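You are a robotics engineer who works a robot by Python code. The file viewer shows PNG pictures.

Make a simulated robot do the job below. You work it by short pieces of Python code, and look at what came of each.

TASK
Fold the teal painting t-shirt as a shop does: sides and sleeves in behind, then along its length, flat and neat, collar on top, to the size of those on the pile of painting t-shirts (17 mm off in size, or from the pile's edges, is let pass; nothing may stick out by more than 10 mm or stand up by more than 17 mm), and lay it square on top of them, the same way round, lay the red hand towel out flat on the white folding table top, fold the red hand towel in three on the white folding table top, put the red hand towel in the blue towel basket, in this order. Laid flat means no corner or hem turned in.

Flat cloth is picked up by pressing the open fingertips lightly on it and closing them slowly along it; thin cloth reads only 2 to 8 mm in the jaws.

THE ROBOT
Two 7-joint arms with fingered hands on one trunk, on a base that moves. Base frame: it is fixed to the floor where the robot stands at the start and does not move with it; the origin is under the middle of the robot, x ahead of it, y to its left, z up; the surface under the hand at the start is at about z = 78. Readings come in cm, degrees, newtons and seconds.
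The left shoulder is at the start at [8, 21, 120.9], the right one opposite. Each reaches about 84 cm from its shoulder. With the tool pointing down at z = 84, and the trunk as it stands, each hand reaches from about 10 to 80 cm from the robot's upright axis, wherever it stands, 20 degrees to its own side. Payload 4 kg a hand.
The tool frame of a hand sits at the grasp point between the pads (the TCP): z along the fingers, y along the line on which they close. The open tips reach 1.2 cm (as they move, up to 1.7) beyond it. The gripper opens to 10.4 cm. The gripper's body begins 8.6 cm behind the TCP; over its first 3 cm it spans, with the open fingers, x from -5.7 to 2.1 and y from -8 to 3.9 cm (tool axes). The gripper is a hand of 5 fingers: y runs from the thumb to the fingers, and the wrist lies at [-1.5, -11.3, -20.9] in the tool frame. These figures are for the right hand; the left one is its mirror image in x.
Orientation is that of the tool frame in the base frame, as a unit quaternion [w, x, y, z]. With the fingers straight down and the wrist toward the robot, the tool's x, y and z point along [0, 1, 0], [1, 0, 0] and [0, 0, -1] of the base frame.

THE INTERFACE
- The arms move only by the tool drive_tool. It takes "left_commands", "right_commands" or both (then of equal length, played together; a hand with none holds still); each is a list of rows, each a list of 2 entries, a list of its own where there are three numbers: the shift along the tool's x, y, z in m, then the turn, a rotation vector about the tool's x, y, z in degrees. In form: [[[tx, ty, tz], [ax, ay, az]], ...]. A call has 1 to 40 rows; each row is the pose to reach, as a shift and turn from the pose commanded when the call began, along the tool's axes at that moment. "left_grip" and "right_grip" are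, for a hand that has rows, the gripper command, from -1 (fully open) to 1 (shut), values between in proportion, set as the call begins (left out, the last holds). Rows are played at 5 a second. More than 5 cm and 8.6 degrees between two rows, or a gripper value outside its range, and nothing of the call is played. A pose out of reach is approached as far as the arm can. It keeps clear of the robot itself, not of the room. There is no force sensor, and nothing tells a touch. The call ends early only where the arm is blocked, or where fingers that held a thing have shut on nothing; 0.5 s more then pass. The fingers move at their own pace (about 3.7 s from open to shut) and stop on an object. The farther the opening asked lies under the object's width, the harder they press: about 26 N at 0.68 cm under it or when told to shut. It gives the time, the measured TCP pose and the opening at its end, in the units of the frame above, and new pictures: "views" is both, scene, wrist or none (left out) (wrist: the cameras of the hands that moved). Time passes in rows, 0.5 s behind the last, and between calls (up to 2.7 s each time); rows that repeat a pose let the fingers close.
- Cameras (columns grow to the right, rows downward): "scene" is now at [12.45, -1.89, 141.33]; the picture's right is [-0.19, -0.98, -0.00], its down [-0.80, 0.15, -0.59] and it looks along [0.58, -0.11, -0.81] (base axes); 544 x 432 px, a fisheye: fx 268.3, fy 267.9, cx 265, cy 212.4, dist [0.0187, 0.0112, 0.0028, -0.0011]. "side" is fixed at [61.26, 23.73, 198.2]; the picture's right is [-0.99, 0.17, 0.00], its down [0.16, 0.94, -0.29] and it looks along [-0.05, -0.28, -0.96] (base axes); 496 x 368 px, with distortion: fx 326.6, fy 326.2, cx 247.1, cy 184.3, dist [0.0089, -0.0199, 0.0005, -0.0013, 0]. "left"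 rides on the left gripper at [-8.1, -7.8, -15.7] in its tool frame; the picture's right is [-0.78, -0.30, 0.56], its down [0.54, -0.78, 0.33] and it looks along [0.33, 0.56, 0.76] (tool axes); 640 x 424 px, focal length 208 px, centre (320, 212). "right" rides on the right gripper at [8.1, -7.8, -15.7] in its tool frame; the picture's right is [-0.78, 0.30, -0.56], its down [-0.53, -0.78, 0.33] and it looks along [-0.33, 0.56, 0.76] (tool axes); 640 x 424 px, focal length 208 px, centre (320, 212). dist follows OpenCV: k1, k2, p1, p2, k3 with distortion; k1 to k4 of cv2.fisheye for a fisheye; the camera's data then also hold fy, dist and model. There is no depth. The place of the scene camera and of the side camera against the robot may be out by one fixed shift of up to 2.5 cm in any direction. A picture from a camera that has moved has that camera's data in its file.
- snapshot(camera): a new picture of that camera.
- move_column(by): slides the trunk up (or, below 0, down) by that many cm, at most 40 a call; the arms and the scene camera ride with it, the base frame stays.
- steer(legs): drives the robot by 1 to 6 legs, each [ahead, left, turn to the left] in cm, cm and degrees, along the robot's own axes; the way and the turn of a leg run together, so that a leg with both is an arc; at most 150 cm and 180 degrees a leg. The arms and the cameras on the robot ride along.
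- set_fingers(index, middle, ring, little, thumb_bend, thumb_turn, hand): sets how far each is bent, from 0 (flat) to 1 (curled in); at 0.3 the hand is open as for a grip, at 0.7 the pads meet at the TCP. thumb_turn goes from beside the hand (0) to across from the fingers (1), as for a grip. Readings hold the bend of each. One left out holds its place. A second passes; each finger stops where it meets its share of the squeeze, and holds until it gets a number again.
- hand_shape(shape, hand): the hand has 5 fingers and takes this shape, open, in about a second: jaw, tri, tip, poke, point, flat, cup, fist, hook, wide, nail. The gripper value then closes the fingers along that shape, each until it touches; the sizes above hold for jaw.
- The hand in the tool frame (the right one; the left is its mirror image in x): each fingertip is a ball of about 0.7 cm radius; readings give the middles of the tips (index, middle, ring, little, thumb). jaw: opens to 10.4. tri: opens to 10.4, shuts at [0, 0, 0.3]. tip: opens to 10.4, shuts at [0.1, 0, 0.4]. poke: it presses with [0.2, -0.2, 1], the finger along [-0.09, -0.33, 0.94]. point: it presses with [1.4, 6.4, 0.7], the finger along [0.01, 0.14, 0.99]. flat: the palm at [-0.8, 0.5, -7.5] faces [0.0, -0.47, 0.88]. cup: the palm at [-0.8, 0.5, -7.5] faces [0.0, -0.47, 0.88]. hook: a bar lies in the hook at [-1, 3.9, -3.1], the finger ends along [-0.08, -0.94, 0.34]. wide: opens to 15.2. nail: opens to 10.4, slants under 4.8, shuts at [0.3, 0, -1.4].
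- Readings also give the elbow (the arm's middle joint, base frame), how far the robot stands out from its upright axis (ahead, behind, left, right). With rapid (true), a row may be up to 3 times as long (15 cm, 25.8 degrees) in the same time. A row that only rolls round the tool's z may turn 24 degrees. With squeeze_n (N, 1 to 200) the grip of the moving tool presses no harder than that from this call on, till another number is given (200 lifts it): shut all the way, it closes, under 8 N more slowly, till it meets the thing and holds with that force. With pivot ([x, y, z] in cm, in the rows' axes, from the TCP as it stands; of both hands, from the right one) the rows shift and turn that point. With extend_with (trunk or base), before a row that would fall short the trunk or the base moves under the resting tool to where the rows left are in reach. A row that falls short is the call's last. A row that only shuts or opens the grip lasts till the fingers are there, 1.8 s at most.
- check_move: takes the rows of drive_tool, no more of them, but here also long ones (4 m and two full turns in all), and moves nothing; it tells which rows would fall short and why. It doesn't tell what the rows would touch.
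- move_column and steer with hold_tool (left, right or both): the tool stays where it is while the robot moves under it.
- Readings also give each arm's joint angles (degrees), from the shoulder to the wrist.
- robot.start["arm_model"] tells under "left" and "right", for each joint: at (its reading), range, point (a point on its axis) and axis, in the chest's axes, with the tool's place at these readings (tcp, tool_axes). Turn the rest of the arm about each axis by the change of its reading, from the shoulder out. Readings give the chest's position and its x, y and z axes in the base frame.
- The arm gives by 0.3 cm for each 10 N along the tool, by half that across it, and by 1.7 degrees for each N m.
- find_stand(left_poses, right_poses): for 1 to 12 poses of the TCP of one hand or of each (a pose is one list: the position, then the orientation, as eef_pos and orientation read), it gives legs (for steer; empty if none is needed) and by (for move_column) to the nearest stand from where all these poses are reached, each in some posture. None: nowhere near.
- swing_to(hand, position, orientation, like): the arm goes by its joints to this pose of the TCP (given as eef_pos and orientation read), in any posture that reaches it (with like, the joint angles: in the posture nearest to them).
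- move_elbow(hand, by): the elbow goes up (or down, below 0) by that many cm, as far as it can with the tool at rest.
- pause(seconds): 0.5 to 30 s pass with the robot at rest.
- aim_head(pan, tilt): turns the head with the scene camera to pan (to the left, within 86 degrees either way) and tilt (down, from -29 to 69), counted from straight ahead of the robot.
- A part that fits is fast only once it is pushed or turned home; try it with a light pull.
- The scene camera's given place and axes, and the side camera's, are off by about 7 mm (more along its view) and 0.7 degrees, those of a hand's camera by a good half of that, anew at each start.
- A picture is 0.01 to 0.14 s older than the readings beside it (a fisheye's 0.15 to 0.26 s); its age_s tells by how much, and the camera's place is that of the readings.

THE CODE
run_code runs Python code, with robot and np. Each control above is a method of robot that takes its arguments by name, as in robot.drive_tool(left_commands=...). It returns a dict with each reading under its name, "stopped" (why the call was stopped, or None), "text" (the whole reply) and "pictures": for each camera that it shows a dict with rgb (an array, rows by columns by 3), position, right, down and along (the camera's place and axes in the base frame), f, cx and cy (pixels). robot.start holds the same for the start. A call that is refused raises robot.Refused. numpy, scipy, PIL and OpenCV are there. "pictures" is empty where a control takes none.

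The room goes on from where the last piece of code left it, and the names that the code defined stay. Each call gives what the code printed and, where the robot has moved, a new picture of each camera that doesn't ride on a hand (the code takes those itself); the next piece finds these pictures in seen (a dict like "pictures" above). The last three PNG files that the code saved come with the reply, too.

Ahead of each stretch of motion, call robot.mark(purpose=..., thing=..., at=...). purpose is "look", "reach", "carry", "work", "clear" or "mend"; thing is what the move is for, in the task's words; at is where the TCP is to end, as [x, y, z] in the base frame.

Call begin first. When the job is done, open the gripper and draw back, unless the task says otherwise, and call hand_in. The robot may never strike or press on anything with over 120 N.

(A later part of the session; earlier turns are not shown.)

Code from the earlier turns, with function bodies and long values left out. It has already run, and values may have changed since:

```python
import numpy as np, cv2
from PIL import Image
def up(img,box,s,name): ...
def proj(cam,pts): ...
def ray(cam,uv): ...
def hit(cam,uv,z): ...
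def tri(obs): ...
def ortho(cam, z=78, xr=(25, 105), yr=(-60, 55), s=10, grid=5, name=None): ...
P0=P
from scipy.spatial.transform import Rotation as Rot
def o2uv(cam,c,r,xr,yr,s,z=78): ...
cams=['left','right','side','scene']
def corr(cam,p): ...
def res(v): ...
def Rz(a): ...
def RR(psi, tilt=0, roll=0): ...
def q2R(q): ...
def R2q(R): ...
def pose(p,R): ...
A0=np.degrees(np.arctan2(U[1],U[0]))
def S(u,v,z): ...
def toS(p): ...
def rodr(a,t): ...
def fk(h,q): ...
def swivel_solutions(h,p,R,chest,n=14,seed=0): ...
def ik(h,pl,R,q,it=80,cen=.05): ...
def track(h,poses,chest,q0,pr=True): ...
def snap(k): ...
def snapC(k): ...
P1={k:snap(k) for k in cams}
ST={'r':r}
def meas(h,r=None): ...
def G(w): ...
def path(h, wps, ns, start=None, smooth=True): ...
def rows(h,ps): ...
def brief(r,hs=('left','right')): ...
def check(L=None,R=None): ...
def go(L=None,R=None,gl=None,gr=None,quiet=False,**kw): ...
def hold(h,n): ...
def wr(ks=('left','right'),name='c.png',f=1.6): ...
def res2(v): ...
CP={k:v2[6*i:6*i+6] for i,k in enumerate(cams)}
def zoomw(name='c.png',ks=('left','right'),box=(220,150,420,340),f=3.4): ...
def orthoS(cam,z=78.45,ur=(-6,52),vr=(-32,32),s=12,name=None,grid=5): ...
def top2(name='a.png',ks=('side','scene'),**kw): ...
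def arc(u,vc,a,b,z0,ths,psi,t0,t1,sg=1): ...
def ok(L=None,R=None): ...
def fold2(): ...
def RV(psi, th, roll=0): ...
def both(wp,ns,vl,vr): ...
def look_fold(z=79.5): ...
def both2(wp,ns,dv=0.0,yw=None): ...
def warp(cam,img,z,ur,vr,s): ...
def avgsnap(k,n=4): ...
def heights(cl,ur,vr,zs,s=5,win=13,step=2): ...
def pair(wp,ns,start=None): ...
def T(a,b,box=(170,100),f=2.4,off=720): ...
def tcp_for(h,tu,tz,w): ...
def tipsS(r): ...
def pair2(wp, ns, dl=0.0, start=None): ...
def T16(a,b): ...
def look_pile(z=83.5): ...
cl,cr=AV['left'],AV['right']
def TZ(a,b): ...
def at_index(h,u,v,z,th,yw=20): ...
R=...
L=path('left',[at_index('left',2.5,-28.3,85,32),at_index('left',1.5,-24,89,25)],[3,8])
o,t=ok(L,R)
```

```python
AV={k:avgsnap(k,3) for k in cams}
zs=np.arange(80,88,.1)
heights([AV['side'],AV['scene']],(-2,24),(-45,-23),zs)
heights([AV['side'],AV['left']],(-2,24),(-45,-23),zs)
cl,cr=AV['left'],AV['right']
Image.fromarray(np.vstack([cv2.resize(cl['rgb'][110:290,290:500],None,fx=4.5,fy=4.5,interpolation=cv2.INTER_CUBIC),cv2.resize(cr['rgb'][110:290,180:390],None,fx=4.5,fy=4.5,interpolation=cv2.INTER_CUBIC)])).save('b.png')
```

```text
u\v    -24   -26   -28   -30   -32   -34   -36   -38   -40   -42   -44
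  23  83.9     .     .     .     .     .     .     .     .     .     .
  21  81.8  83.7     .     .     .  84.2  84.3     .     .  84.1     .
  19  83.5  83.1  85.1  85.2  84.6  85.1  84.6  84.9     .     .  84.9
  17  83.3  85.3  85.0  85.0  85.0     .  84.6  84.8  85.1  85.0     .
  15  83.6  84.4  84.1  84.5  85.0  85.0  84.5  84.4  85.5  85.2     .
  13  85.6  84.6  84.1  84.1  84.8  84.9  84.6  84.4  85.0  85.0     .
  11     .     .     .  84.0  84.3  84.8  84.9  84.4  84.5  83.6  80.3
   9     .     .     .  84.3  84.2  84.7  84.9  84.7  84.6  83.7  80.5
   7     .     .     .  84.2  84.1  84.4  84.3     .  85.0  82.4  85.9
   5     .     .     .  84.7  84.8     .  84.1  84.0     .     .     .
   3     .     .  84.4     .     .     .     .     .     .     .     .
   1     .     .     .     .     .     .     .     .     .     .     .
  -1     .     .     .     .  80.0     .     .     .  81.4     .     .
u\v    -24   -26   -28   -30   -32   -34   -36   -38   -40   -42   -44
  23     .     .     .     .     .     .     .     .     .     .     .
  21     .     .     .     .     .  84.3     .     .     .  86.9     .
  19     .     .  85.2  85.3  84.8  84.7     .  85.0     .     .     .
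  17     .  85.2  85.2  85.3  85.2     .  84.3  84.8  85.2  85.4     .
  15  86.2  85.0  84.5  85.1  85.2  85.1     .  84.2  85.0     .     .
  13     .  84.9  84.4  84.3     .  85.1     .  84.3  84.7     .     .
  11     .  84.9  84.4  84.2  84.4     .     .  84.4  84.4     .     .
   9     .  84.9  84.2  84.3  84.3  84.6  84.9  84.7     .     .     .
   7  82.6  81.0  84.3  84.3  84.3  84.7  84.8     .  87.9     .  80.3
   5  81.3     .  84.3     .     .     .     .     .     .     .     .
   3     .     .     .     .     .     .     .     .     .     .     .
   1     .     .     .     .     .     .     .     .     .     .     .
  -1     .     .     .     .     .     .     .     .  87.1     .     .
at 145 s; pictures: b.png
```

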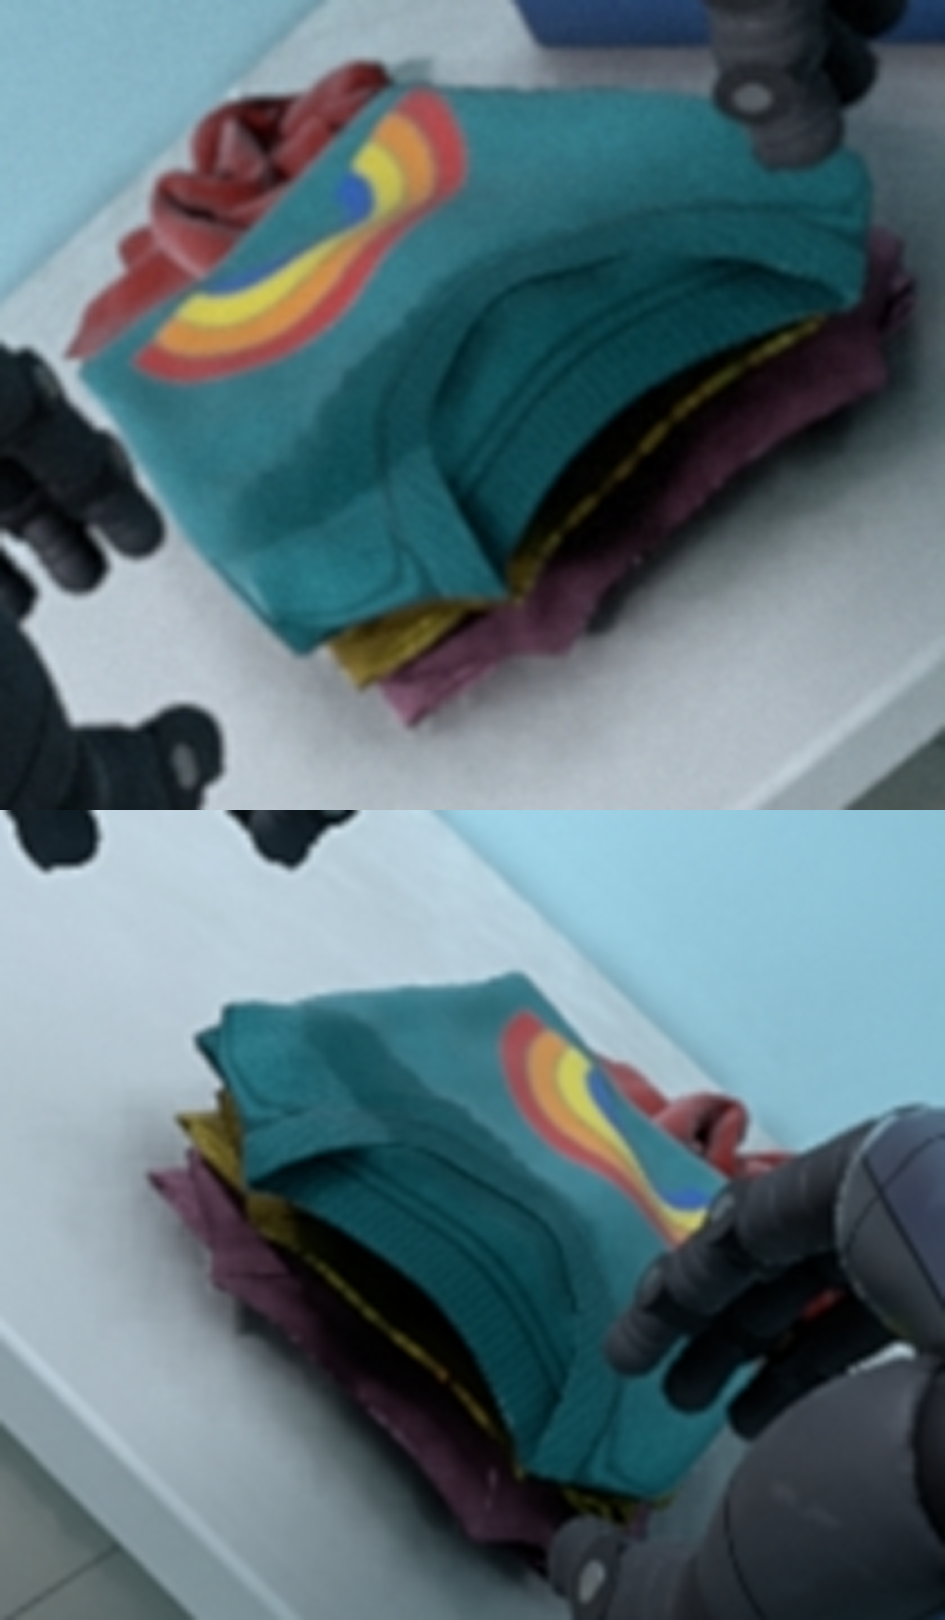

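```python
up(P1['right']['rgb'],(190,195,320,330),8,'a.png');up(P0['left']['rgb'],(420,0,640,140),6,'b.png')
Image.fromarray(np.hstack([ortho(AV['side'],z=79,xr=(54,88),yr=(-48,-14),s=20,grid=2),ortho(corr(P1['right'],CP['right']),z=79,xr=(54,88),yr=(-48,-14),s=20,grid=2)])).save('c.png')
```

```text
at 145 s; pictures: a.png, b.png, c.png
```

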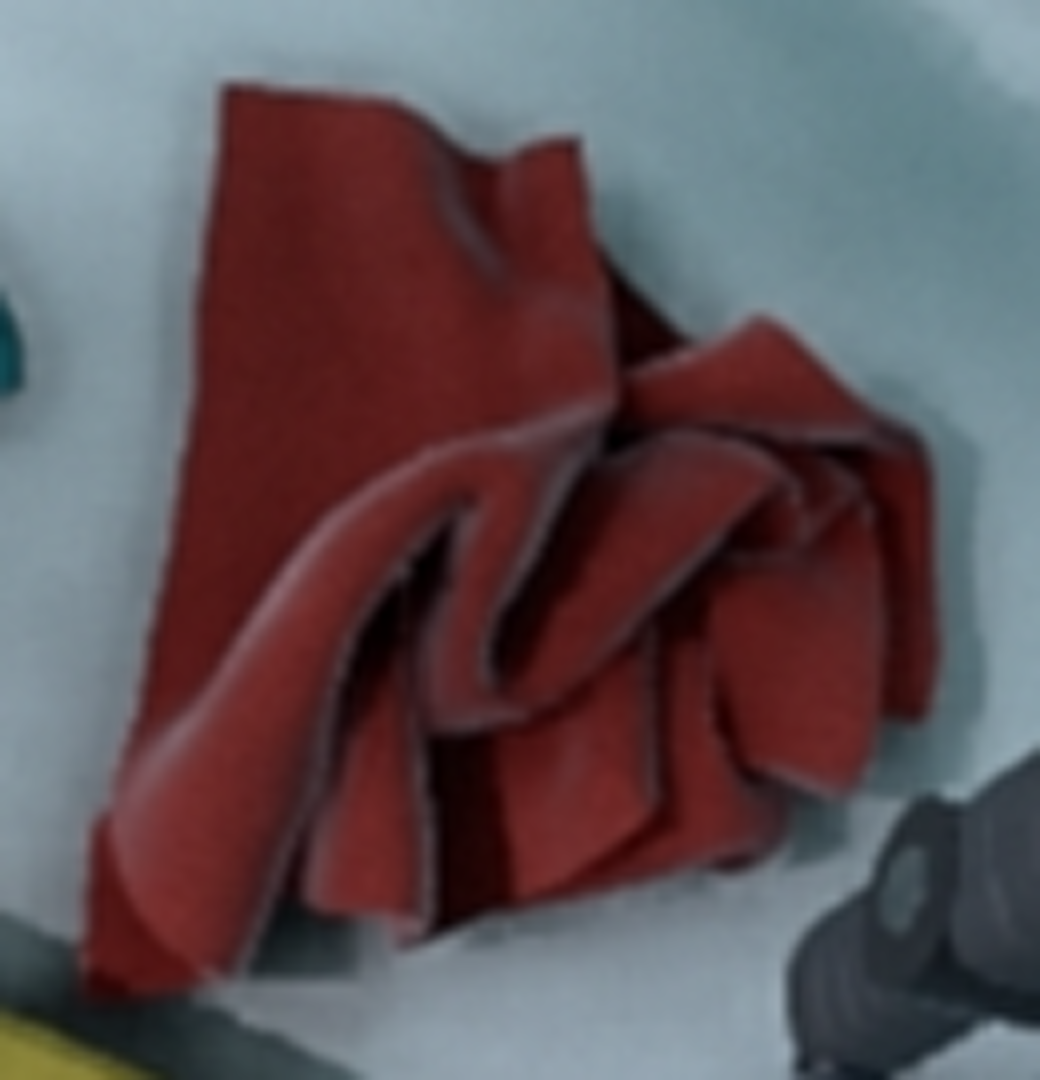

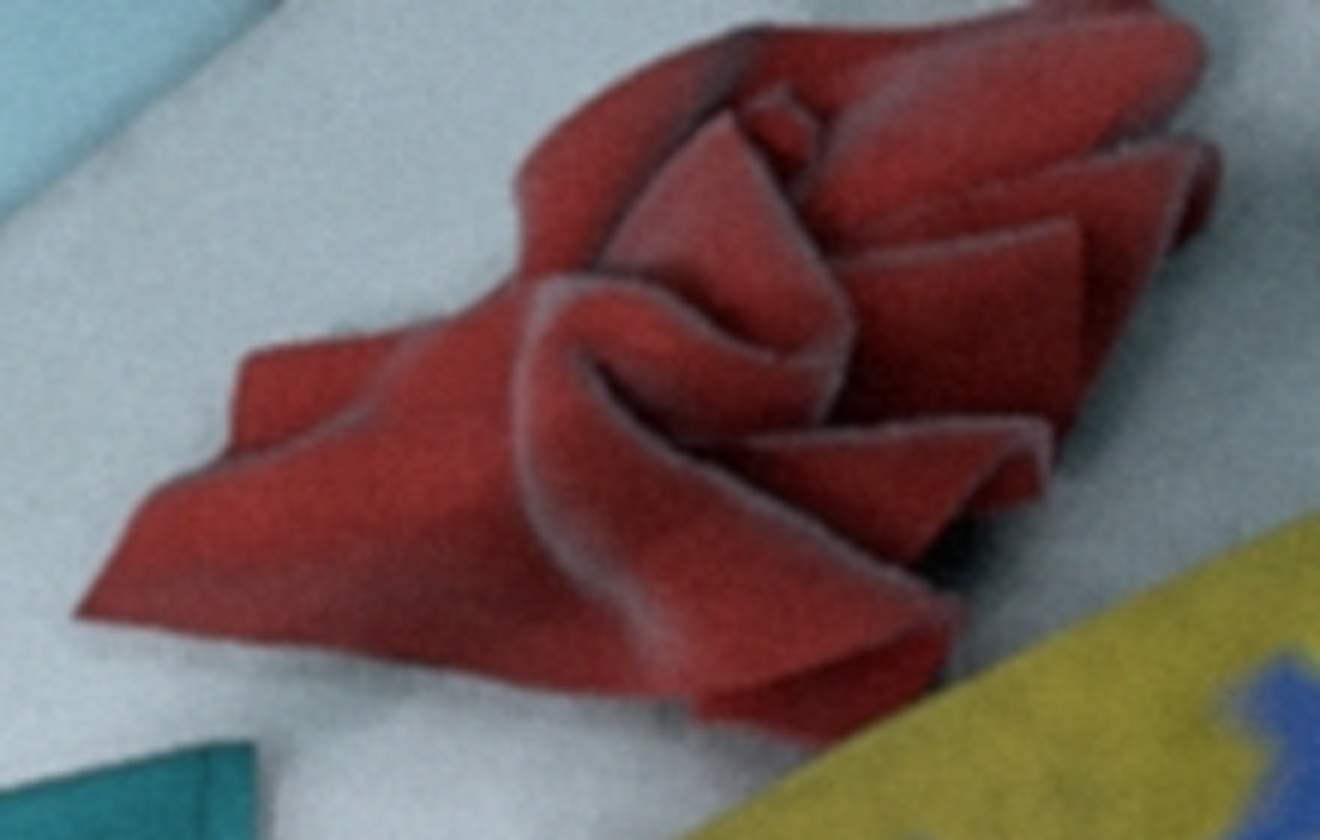

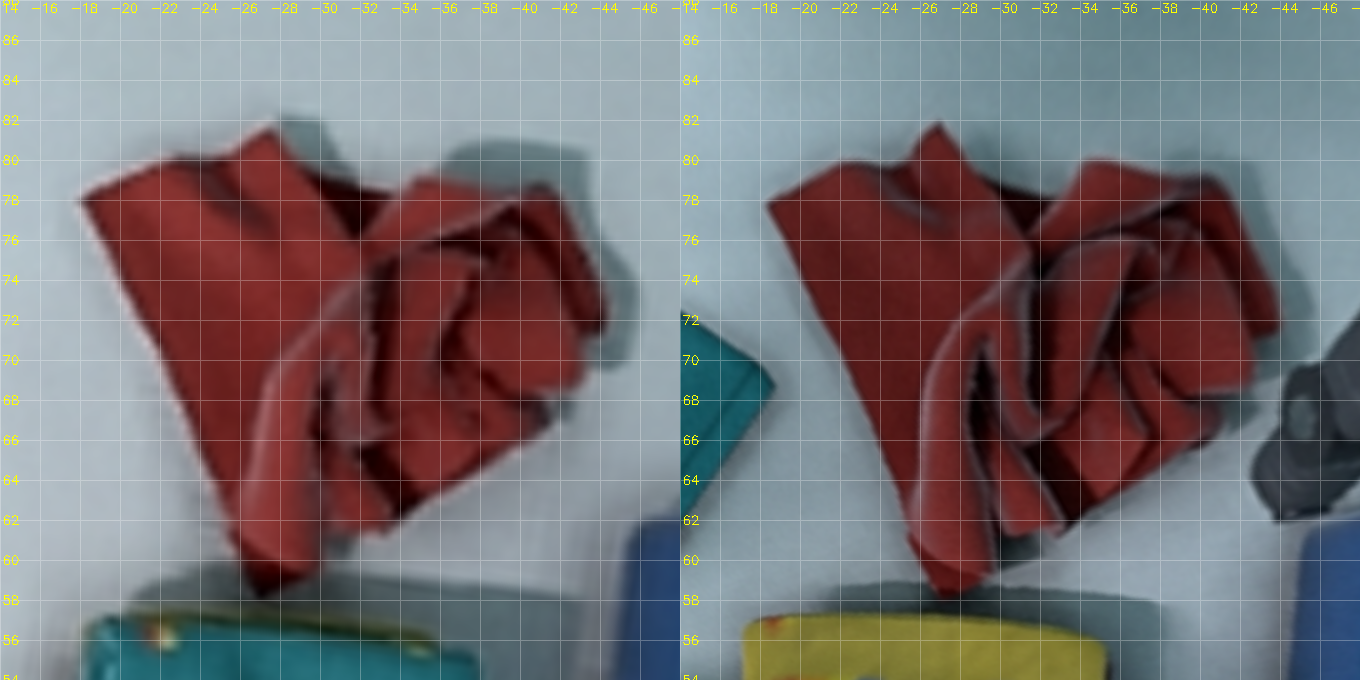

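```python
robot.mark(purpose='reach',thing='folded teal painting t-shirt (to pat it flat)',at=[60,-3,95])
L=path('left',[(np.array([28,-6,95.]),RR(-62,20))],[7]);R=path('right',[(np.array([34,-31,96.]),RR(40,12))],[7])
o,t=ok(L,R);print(t)
if o:
    r=go(L,R)
    r=robot.steer(legs=[[32.7,-0.3,8.2]]);ST['r']=r
    CMD={h:meas(h) for h in('left','right')}
    brief(r);print(r['robot x, y, heading'])
    P4=wr();cs=look_pile(84)
```

```text
every row is in reach
t 148.6 stopped None chest z 120.72
  left [28.09 -5.97 94.97] dev [ 0.09  0.03 -0.03] [-0.2  0.  -0.3] w 3.11 bend [0.58, 0.58, 0.58, 0.58, 0.59, 1.0] q [-75  16  50 116  16 -77 -30] el [-0.3, 20.0, 91.6]
    tips z [95.44 95.33 95.83 96.9  93.88] y [2.3, 2.3, 2.42, 2.47, -2.4]
  right [ 34.   -30.98  96.06] dev [0.   0.02 0.06] [0.3 0.1 0.3] w 3.22 bend [0.58, 0.58, 0.58, 0.58, 0.57, 1.0] q [  75  102 -117   88  -20   37  101] el [-3.8, -43.5, 127.8]
    tips z [96.15 96.2  96.52 97.88 95.15] y [2.32, 2.33, 2.27, 2.61, -2.39]
t 152.3 stopped None chest z 120.79
  left [62.19 -2.6  94.97] dev [0. 0. 0.] [0. 0. 0.] w 3.11 bend [0.58, 0.58, 0.58, 0.58, 0.59, 1.0] q [-75  16  50 116  16 -77 -30] el [30.3, 18.9, 91.6]
    tips z [95.44 95.33 95.83 96.9  93.88] y [2.3, 2.3, 2.42, 2.47, -2.4]
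  right [ 71.71 -26.45  96.05] dev [0. 0. 0.] [0. 0. 0.] w 3.22 bend [0.58, 0.58, 0.58, 0.58, 0.57, 1.0] q [  77   98 -112   88  -31   39  108] el [35.2, -45.1, 125.4]
    tips z [96.14 96.19 96.51 97.87 95.14] y [2.32, 2.33, 2.27, 2.61, -2.39]
[22.17, 5.12, 0.6]
at 152 s; pictures: scene, side, c.png, a.png
```

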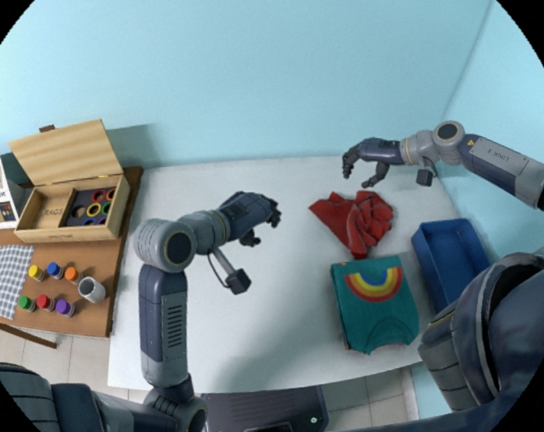

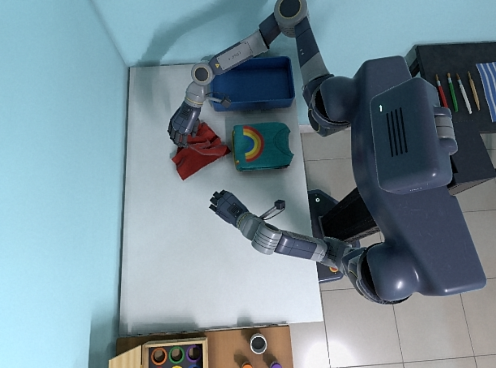

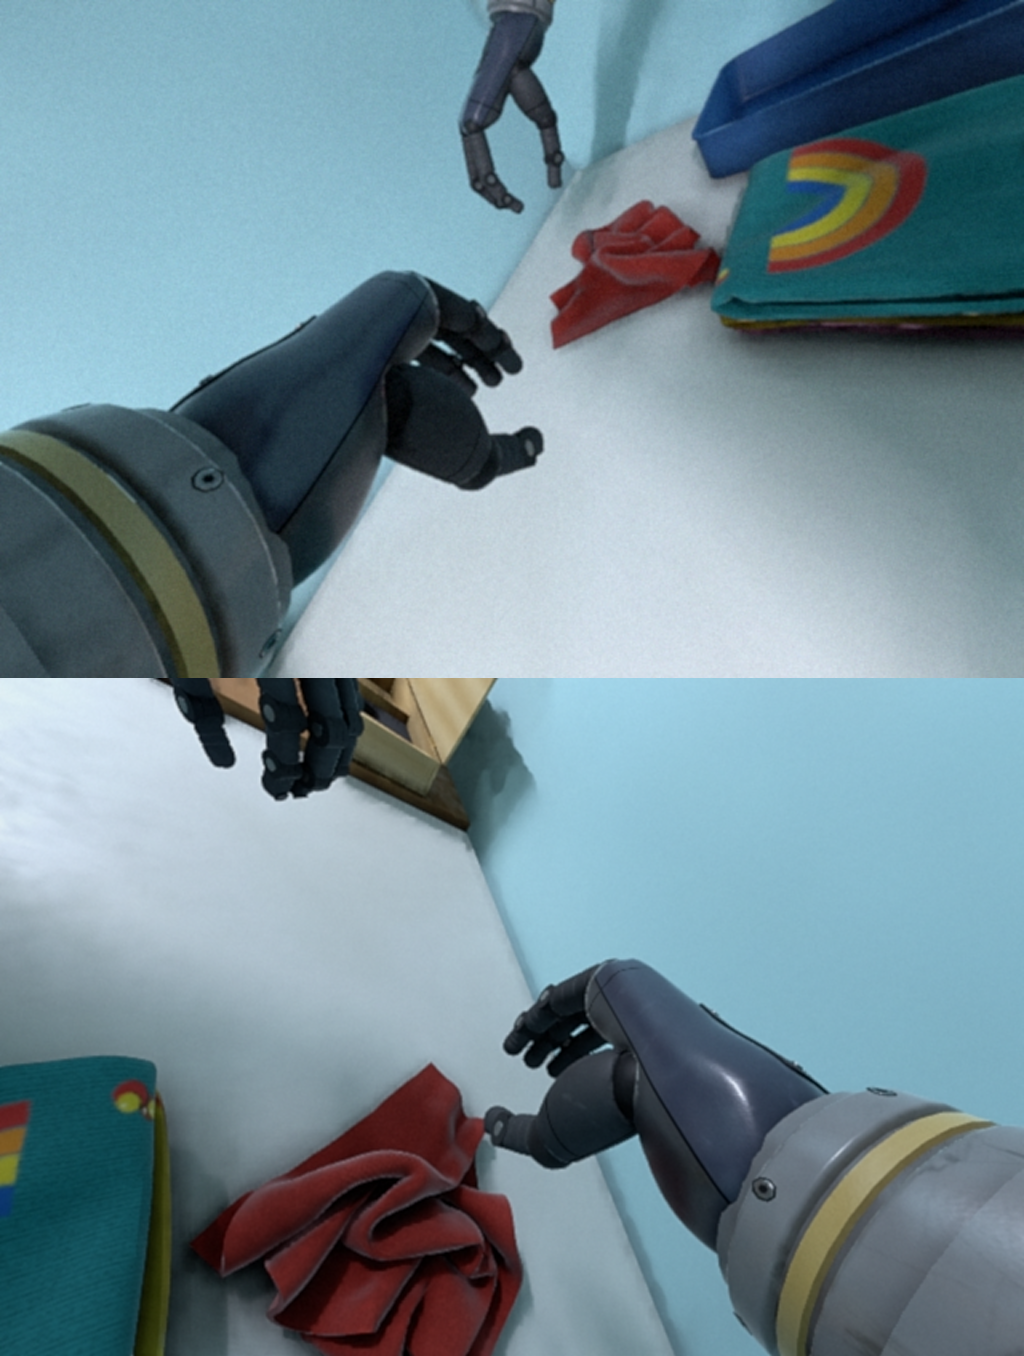

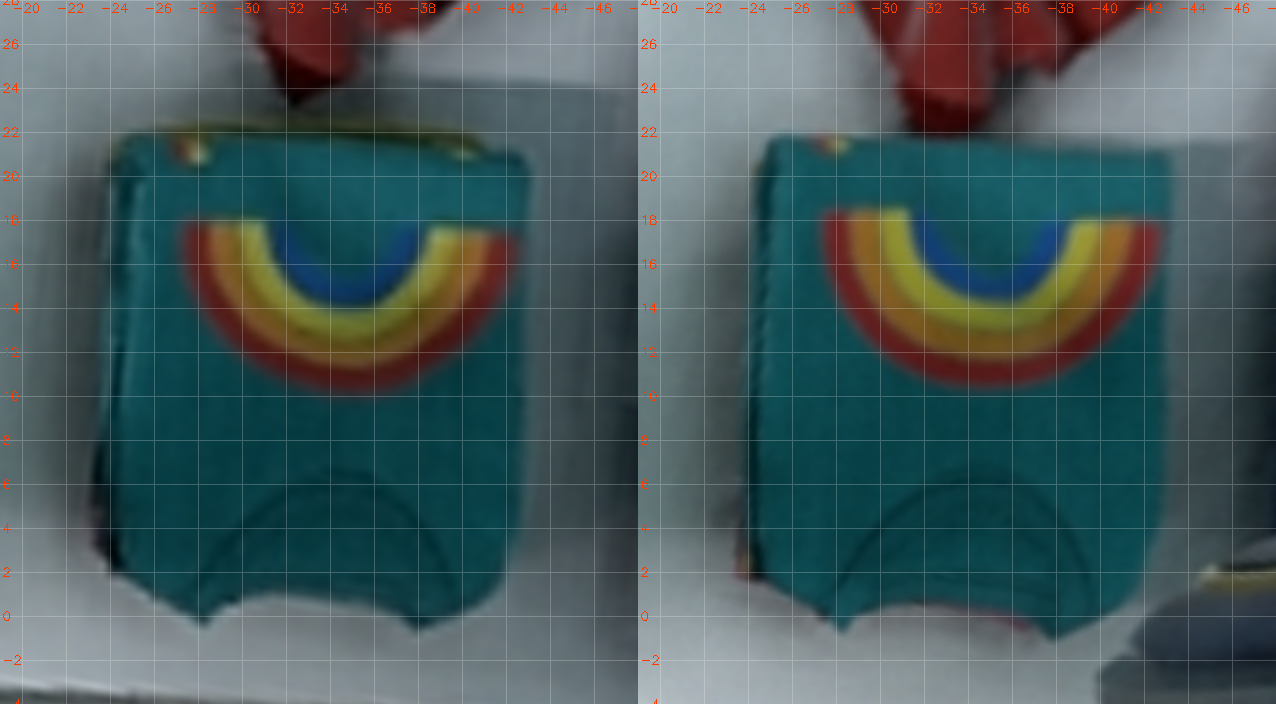

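```python
sd=avgsnap('side',4);sc=avgsnap('scene',4)
Image.fromarray(np.hstack([cv2.resize(sc['rgb'],None,fx=1.7,fy=1.7,interpolation=cv2.INTER_CUBIC),cv2.resize(sd['rgb'],(990,734),interpolation=cv2.INTER_CUBIC)])).save('a.png')
ortho(sd,80,(25,105),(-70,45),10,5,'b.png')
P4=wr()
heights([sd,sc],(-2,24),(-45,-23),np.arange(80,88,.1))
```

```text
u\v    -24   -26   -28   -30   -32   -34   -36   -38   -40   -42   -44
  23  83.4  83.4     .     .     .     .     .     .  82.8  84.5     .
  21  82.1  83.3     .     .  84.2  84.1     .  82.6  82.6  84.4     .
  19  82.9  82.4  85.2  85.3  85.2  85.7  83.9  84.8  84.9  85.0  84.8
  17  80.0  85.7  85.3  85.5  85.7  85.0  84.0  84.7  85.2  85.5  84.8
  15  80.0  85.8  85.0  85.5  85.4  85.1  84.5  83.8  83.8  85.1  84.6
  13  87.9  84.3  84.7  84.5  85.0  85.1  84.7  84.1  84.0  84.6  84.4
  11  85.4  82.4  84.9  84.4  84.5  84.8  84.7  84.3  84.0  85.0  84.7
   9  87.6  81.9     .     .  84.8  84.9  85.1  84.2  86.3  85.3  84.5
   7  87.4     .     .     .  84.5  84.5  85.1     .     .  85.3  87.4
   5  87.8  81.1     .  84.4  84.2     .     .  84.7  86.1  85.1     .
   3  81.0  82.5  84.2  83.4     .     .     .  84.6  86.1  83.0  80.0
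   1  82.5  82.8  82.7  82.2  81.8  81.5     .  83.4  82.6  82.1  81.3
  -1  85.8  83.2  82.7  82.2  82.8     .     .  82.0  82.0  81.4     .
at 152 s; pictures: a.png, b.png, c.png
```

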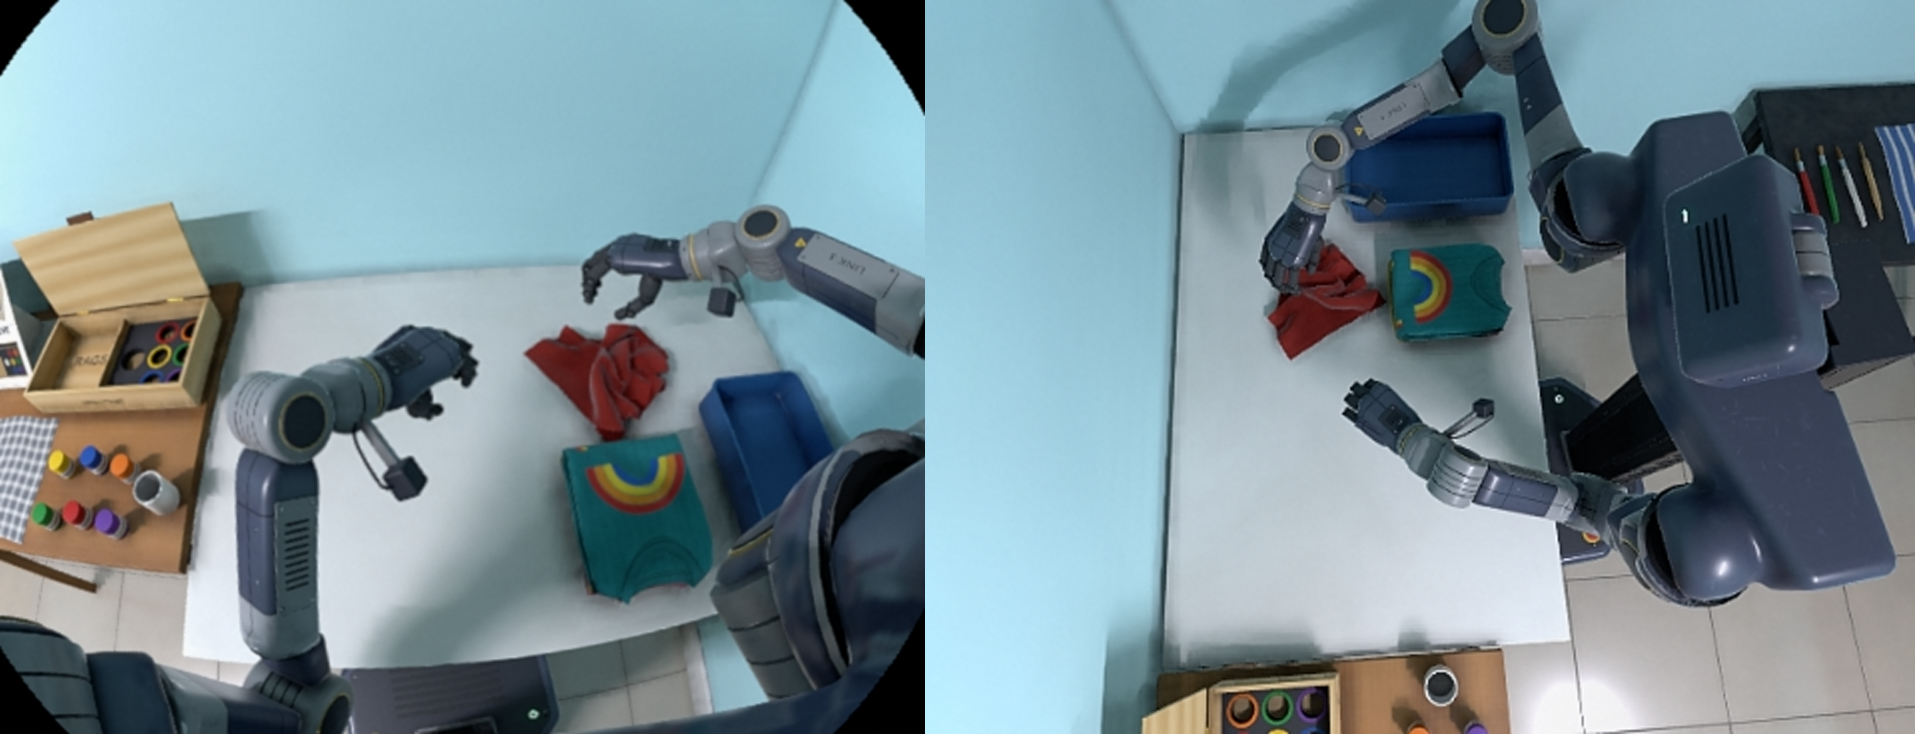

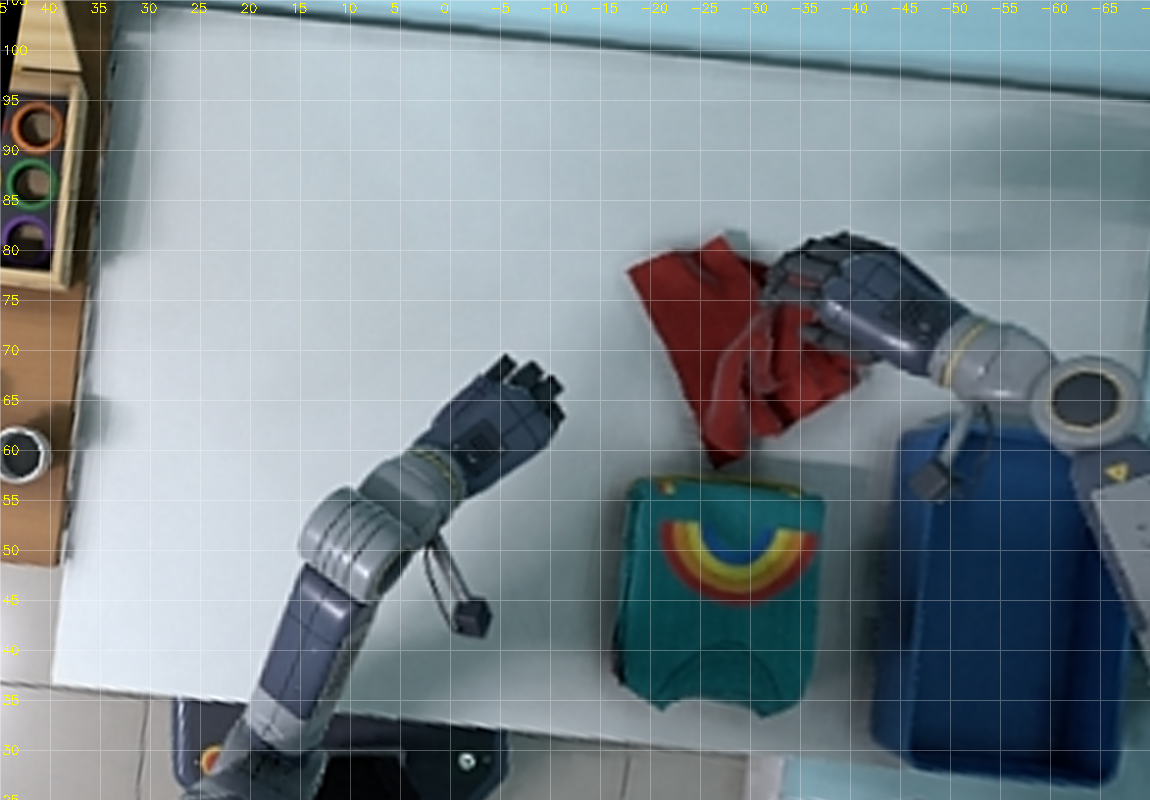

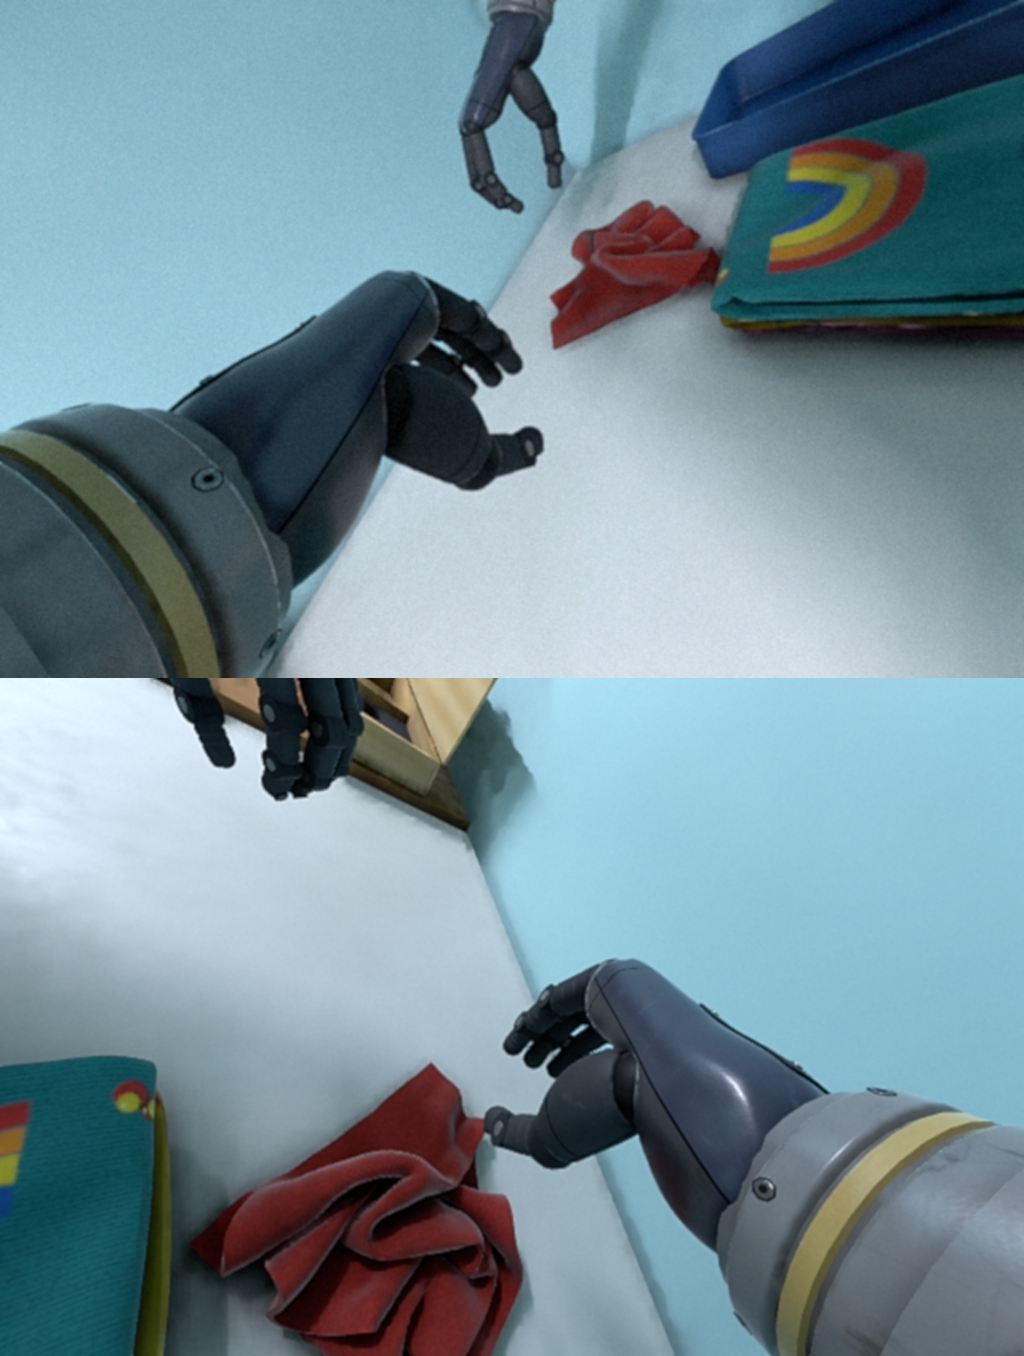

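```python
robot.mark(purpose='reach',thing='folded teal painting t-shirt (to pat it flat)',at=[53,-20,90])
r=robot.hand_shape(shape='flat',hand='left');ST['r']=r
print(r['left_fingertips'],r['left_bend'])
T=np.array(r['left_fingertips'])
for t in (16,20,24,28):
    Rm=RR(0,t);print(t,np.round(T@Rm.T,1).tolist(),'palm',np.round(Rm@[0.8,.5,-7.5],1),'cam',np.round(Rm@[-8.1,-7.8,-15.7],1))
P4=wr()
```

```text
[[-1.13, 9.42, -2.12], [1.12, 10.06, -1.31], [3.28, 9.38, -1.87], [5.39, 6.95, -2.96], [-4.45, 5.47, -4.48]] [0.02, 0.04, 0.05, 0.09, 0.33, 0.13]
16 [[8.5, -1.1, 4.6], [9.3, 1.1, 4.0], [8.5, 3.3, 4.4], [5.9, 5.4, 4.8], [4.0, -4.5, 5.8]] palm [-1.6  0.8  7.3] cam [-11.8  -8.1  12.9]
20 [[8.1, -1.1, 5.2], [9.0, 1.1, 4.7], [8.2, 3.3, 5.0], [5.5, 5.4, 5.2], [3.6, -4.4, 6.1]] palm [-2.1  0.8  7.2] cam [-12.7  -8.1  12.1]
24 [[7.7, -1.1, 5.8], [8.7, 1.1, 5.3], [7.8, 3.3, 5.5], [5.1, 5.4, 5.5], [3.2, -4.5, 6.3]] palm [-2.6  0.8  7.1] cam [-13.5  -8.1  11.2]
28 [[7.3, -1.1, 6.3], [8.3, 1.1, 5.9], [7.4, 3.3, 6.1], [4.7, 5.4, 5.9], [2.7, -4.4, 6.5]] palm [-3.1  0.8  6.9] cam [-14.3  -8.1  10.2]
at 153 s; pictures: scene, side, c.png
```

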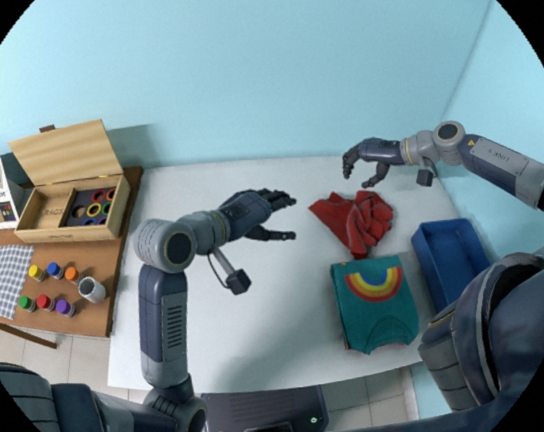

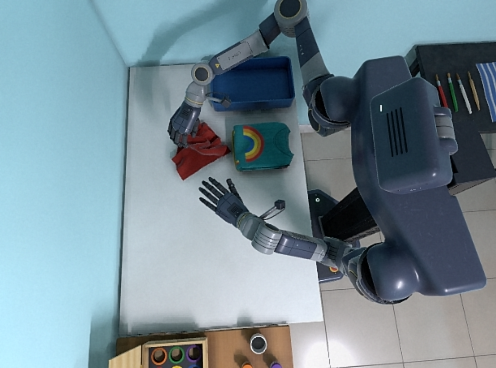

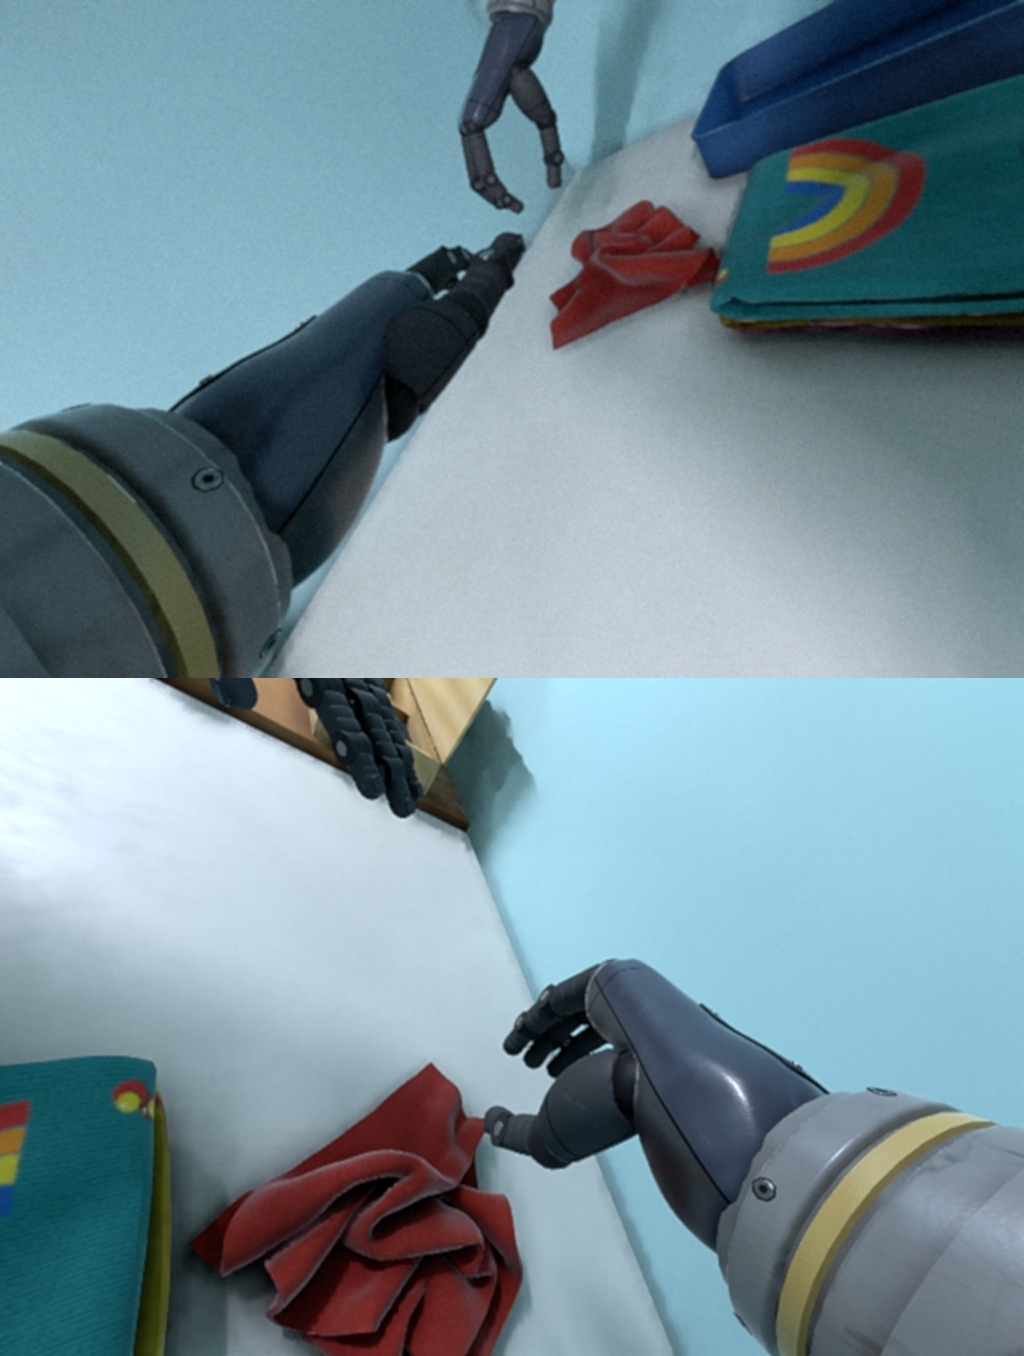

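```python
def flatpose(u,v,zb,psi,tilt,roll=0):
    Rm=RR(psi,tilt,roll);return (S(u,v,zb+.7)-Rm@T[1],Rm)
for psi in (-92,-85,-78):
    a=flatpose(17.3,-42,90,psi,30);b=flatpose(17.3,-42,83.3,psi,30)
    L=path('left',[a,b],[6,5])
    print(psi,ok(L),np.round([toS(b[0]+b[1]@t) for t in list(T)+[[.8,.5,-7.5],[.8,-5,-10.5]]],1).tolist())
```

```text
-92 (True, 'every row is in reach') [[15.0, -41.1], [17.3, -42.0], [19.4, -41.1], [21.5, -38.4], [11.7, -36.5], [16.8, -30.6], [16.8, -24.4]]
-85 (True, 'every row is in reach') [[14.9, -41.3], [17.3, -42.0], [19.3, -40.9], [21.1, -37.9], [11.0, -37.2], [15.5, -30.8], [14.6, -24.6]]
-78 (True, 'every row is in reach') [[14.9, -41.6], [17.3, -42.0], [19.2, -40.6], [20.5, -37.5], [10.5, -38.0], [14.1, -31.1], [12.5, -25.0]]
at 153 s; pictures: scene, side
```

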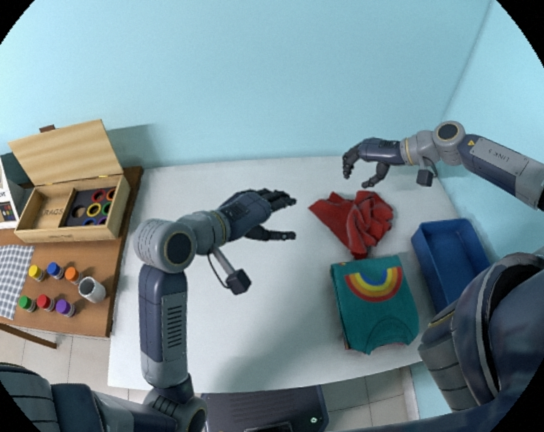

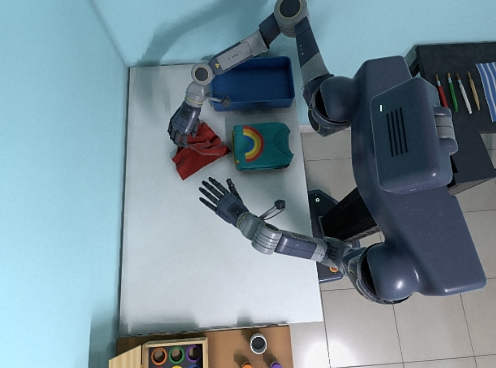

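```python
a=flatpose(17.6,-41.5,90.5,-89,30);b=flatpose(17.3,-42.3,86.6,-91,30)
L=path('left',[a,b],[6,2])
track('left',L[1::2],ST['r']['chest position'],ST['r']['left_joint angles'])
print(ok(L))
r=go(L)
P4=wr()
```

```text
l [ 56. -14.  92.] err 0.0 [-54  12   7 105  18 -60 -19] elbow [32. 22. 91.] margin 41@4
l [ 52. -22.  89.] err 0.0 [-48  17  -9  90  27 -47 -25] elbow [35. 21. 92.] margin 56@4
l [ 51. -26.  85.] err 0.0 [-43  22 -17  76  50 -41 -48] elbow [37. 20. 92.] margin 64@1
l [ 51. -26.  81.] err 0.0 [-41  23 -21  67  60 -37 -59] elbow [38. 20. 92.] margin 64@4
(True, 'every row is in reach')
Traceback (most recent call last):
  File "code84", line 5, in <module>
    r=go(L)
  File "code8", line 35, in go
    r=robot.drive_tool(**kw);ST['r']=r
Refused: row 1 steps farther than a row can; nothing moved
at 153 s; pictures: scene, side
```

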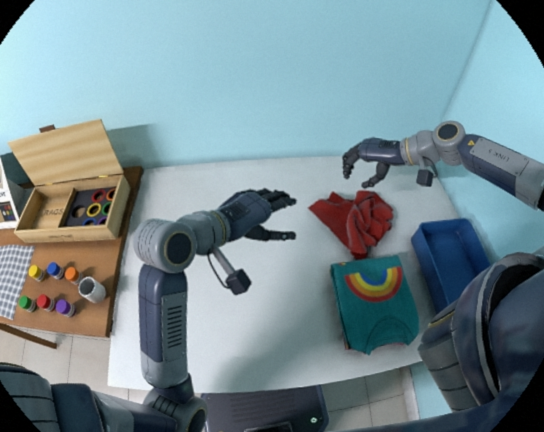

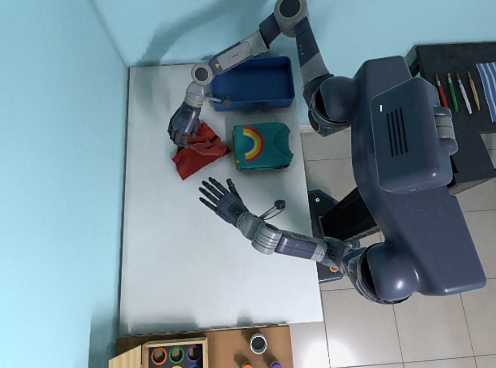

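```python
def steps(h,ps):
    q=[CMD[h]]+list(ps)
    return (round(max(np.linalg.norm(np.array(b[0])-a[0]) for a,b in zip(q,q[1:])),2),round(max(np.degrees(Rot.from_matrix(a[1].T@b[1]).magnitude()) for a,b in zip(q,q[1:])),2))
L=path('left',[a,b],[9,2]);print(steps('left',L))
r=go(L)
P4=wr()
```

```text
(np.float64(4.74), np.float64(4.07))
t 156.6 stopped None chest z 120.78
  left [ 50.79 -26.57  81.22] dev [-0.07 -0.1   0.08] [-0.   0.   0.2] w 0.0 bend [0.0, 0.0, 0.0, 0.0, 0.7, 0.0] q [-79  25  37  67  46 -49 -72] el [30.9, 14.9, 92.9]
    tips z [88.14 88.16 88.16 88.16 88.13] y [9.62, 10.54, 9.78, 7.54, 5.72]
at 157 s; pictures: scene, side, c.png
```

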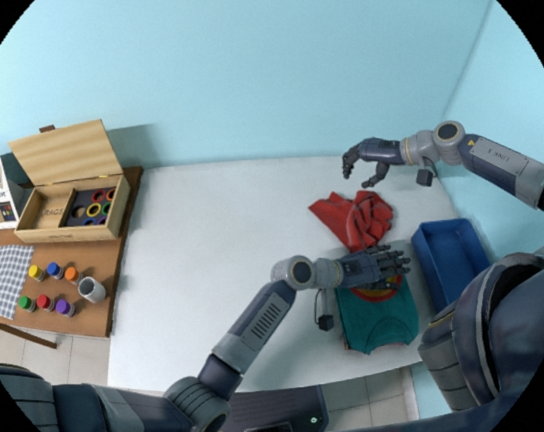

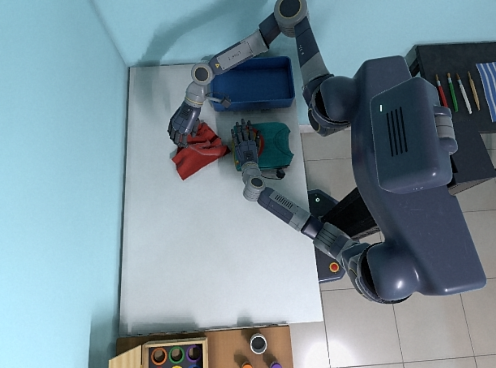

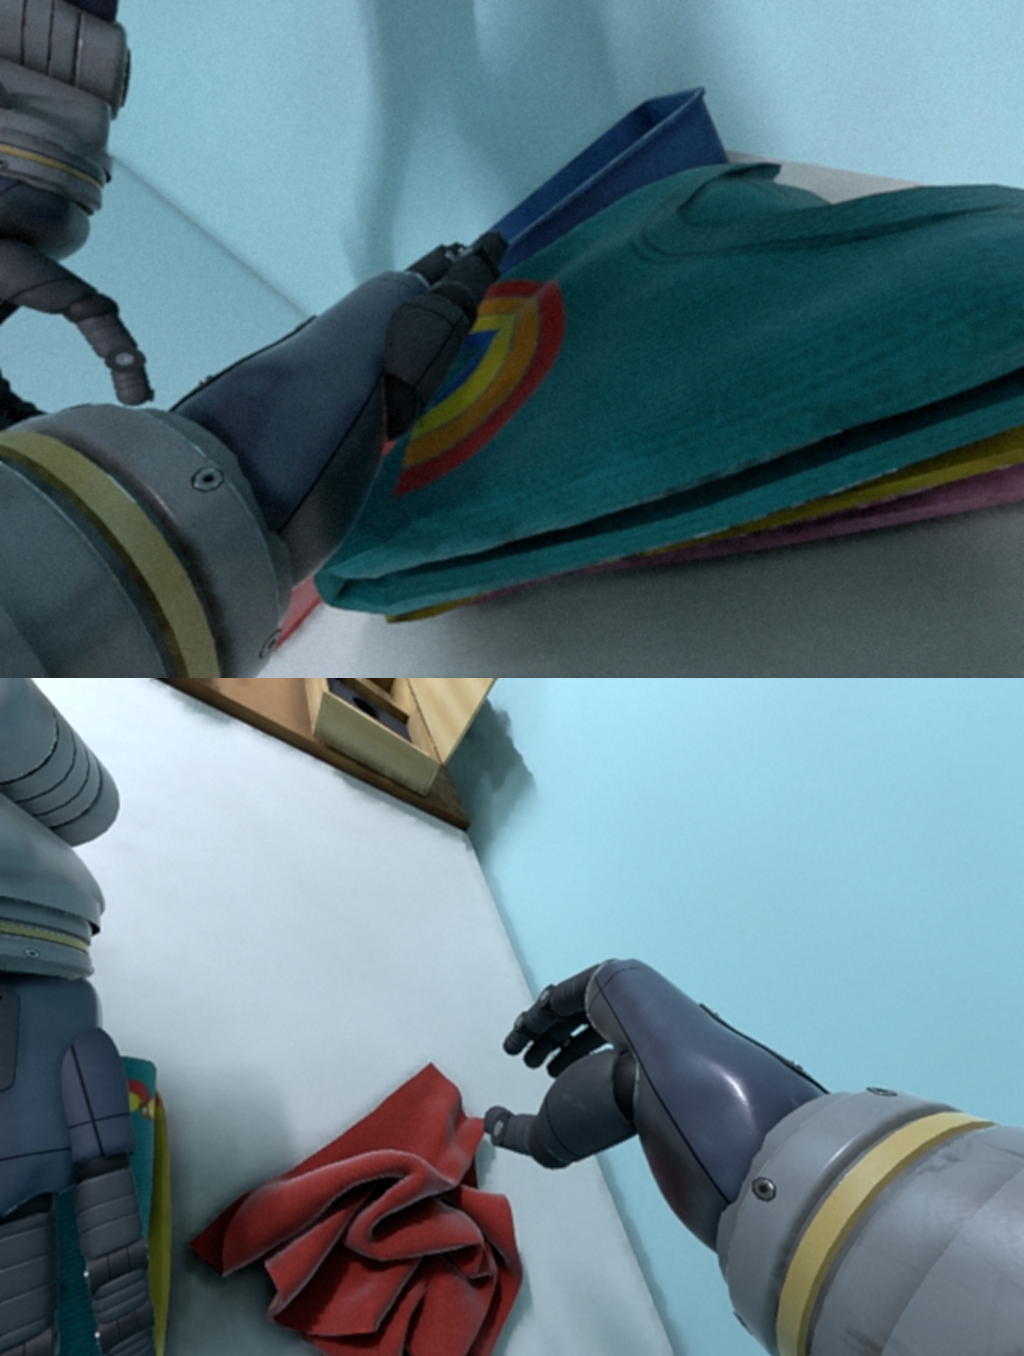

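```python
p0,Rl=CMD['left']
robot.mark(purpose='work',thing='folded teal painting t-shirt (pat it flat)',at=[float(p0[0]),float(p0[1]),77.7])
L=path('left',[(np.r_[p0[:2],79.0],Rl),(np.r_[p0[:2],77.7],Rl)],[2,3])
r=go(L)
P4=wr()
```

```text
t 157.9 stopped None chest z 120.78
  left [ 50.81 -26.56  77.85] dev [-0.05 -0.09  0.15] [-0.1  0.   0.2] w 0.0 bend [0.0, 0.0, 0.0, 0.0, 0.7, 0.0] q [-78  25  37  61  52 -45 -79] el [31.2, 15.0, 92.9]
    tips z [84.81 84.8  84.81 84.8  84.76] y [9.59, 10.54, 9.78, 7.54, 5.72]
at 158 s; pictures: scene, side, c.png
```

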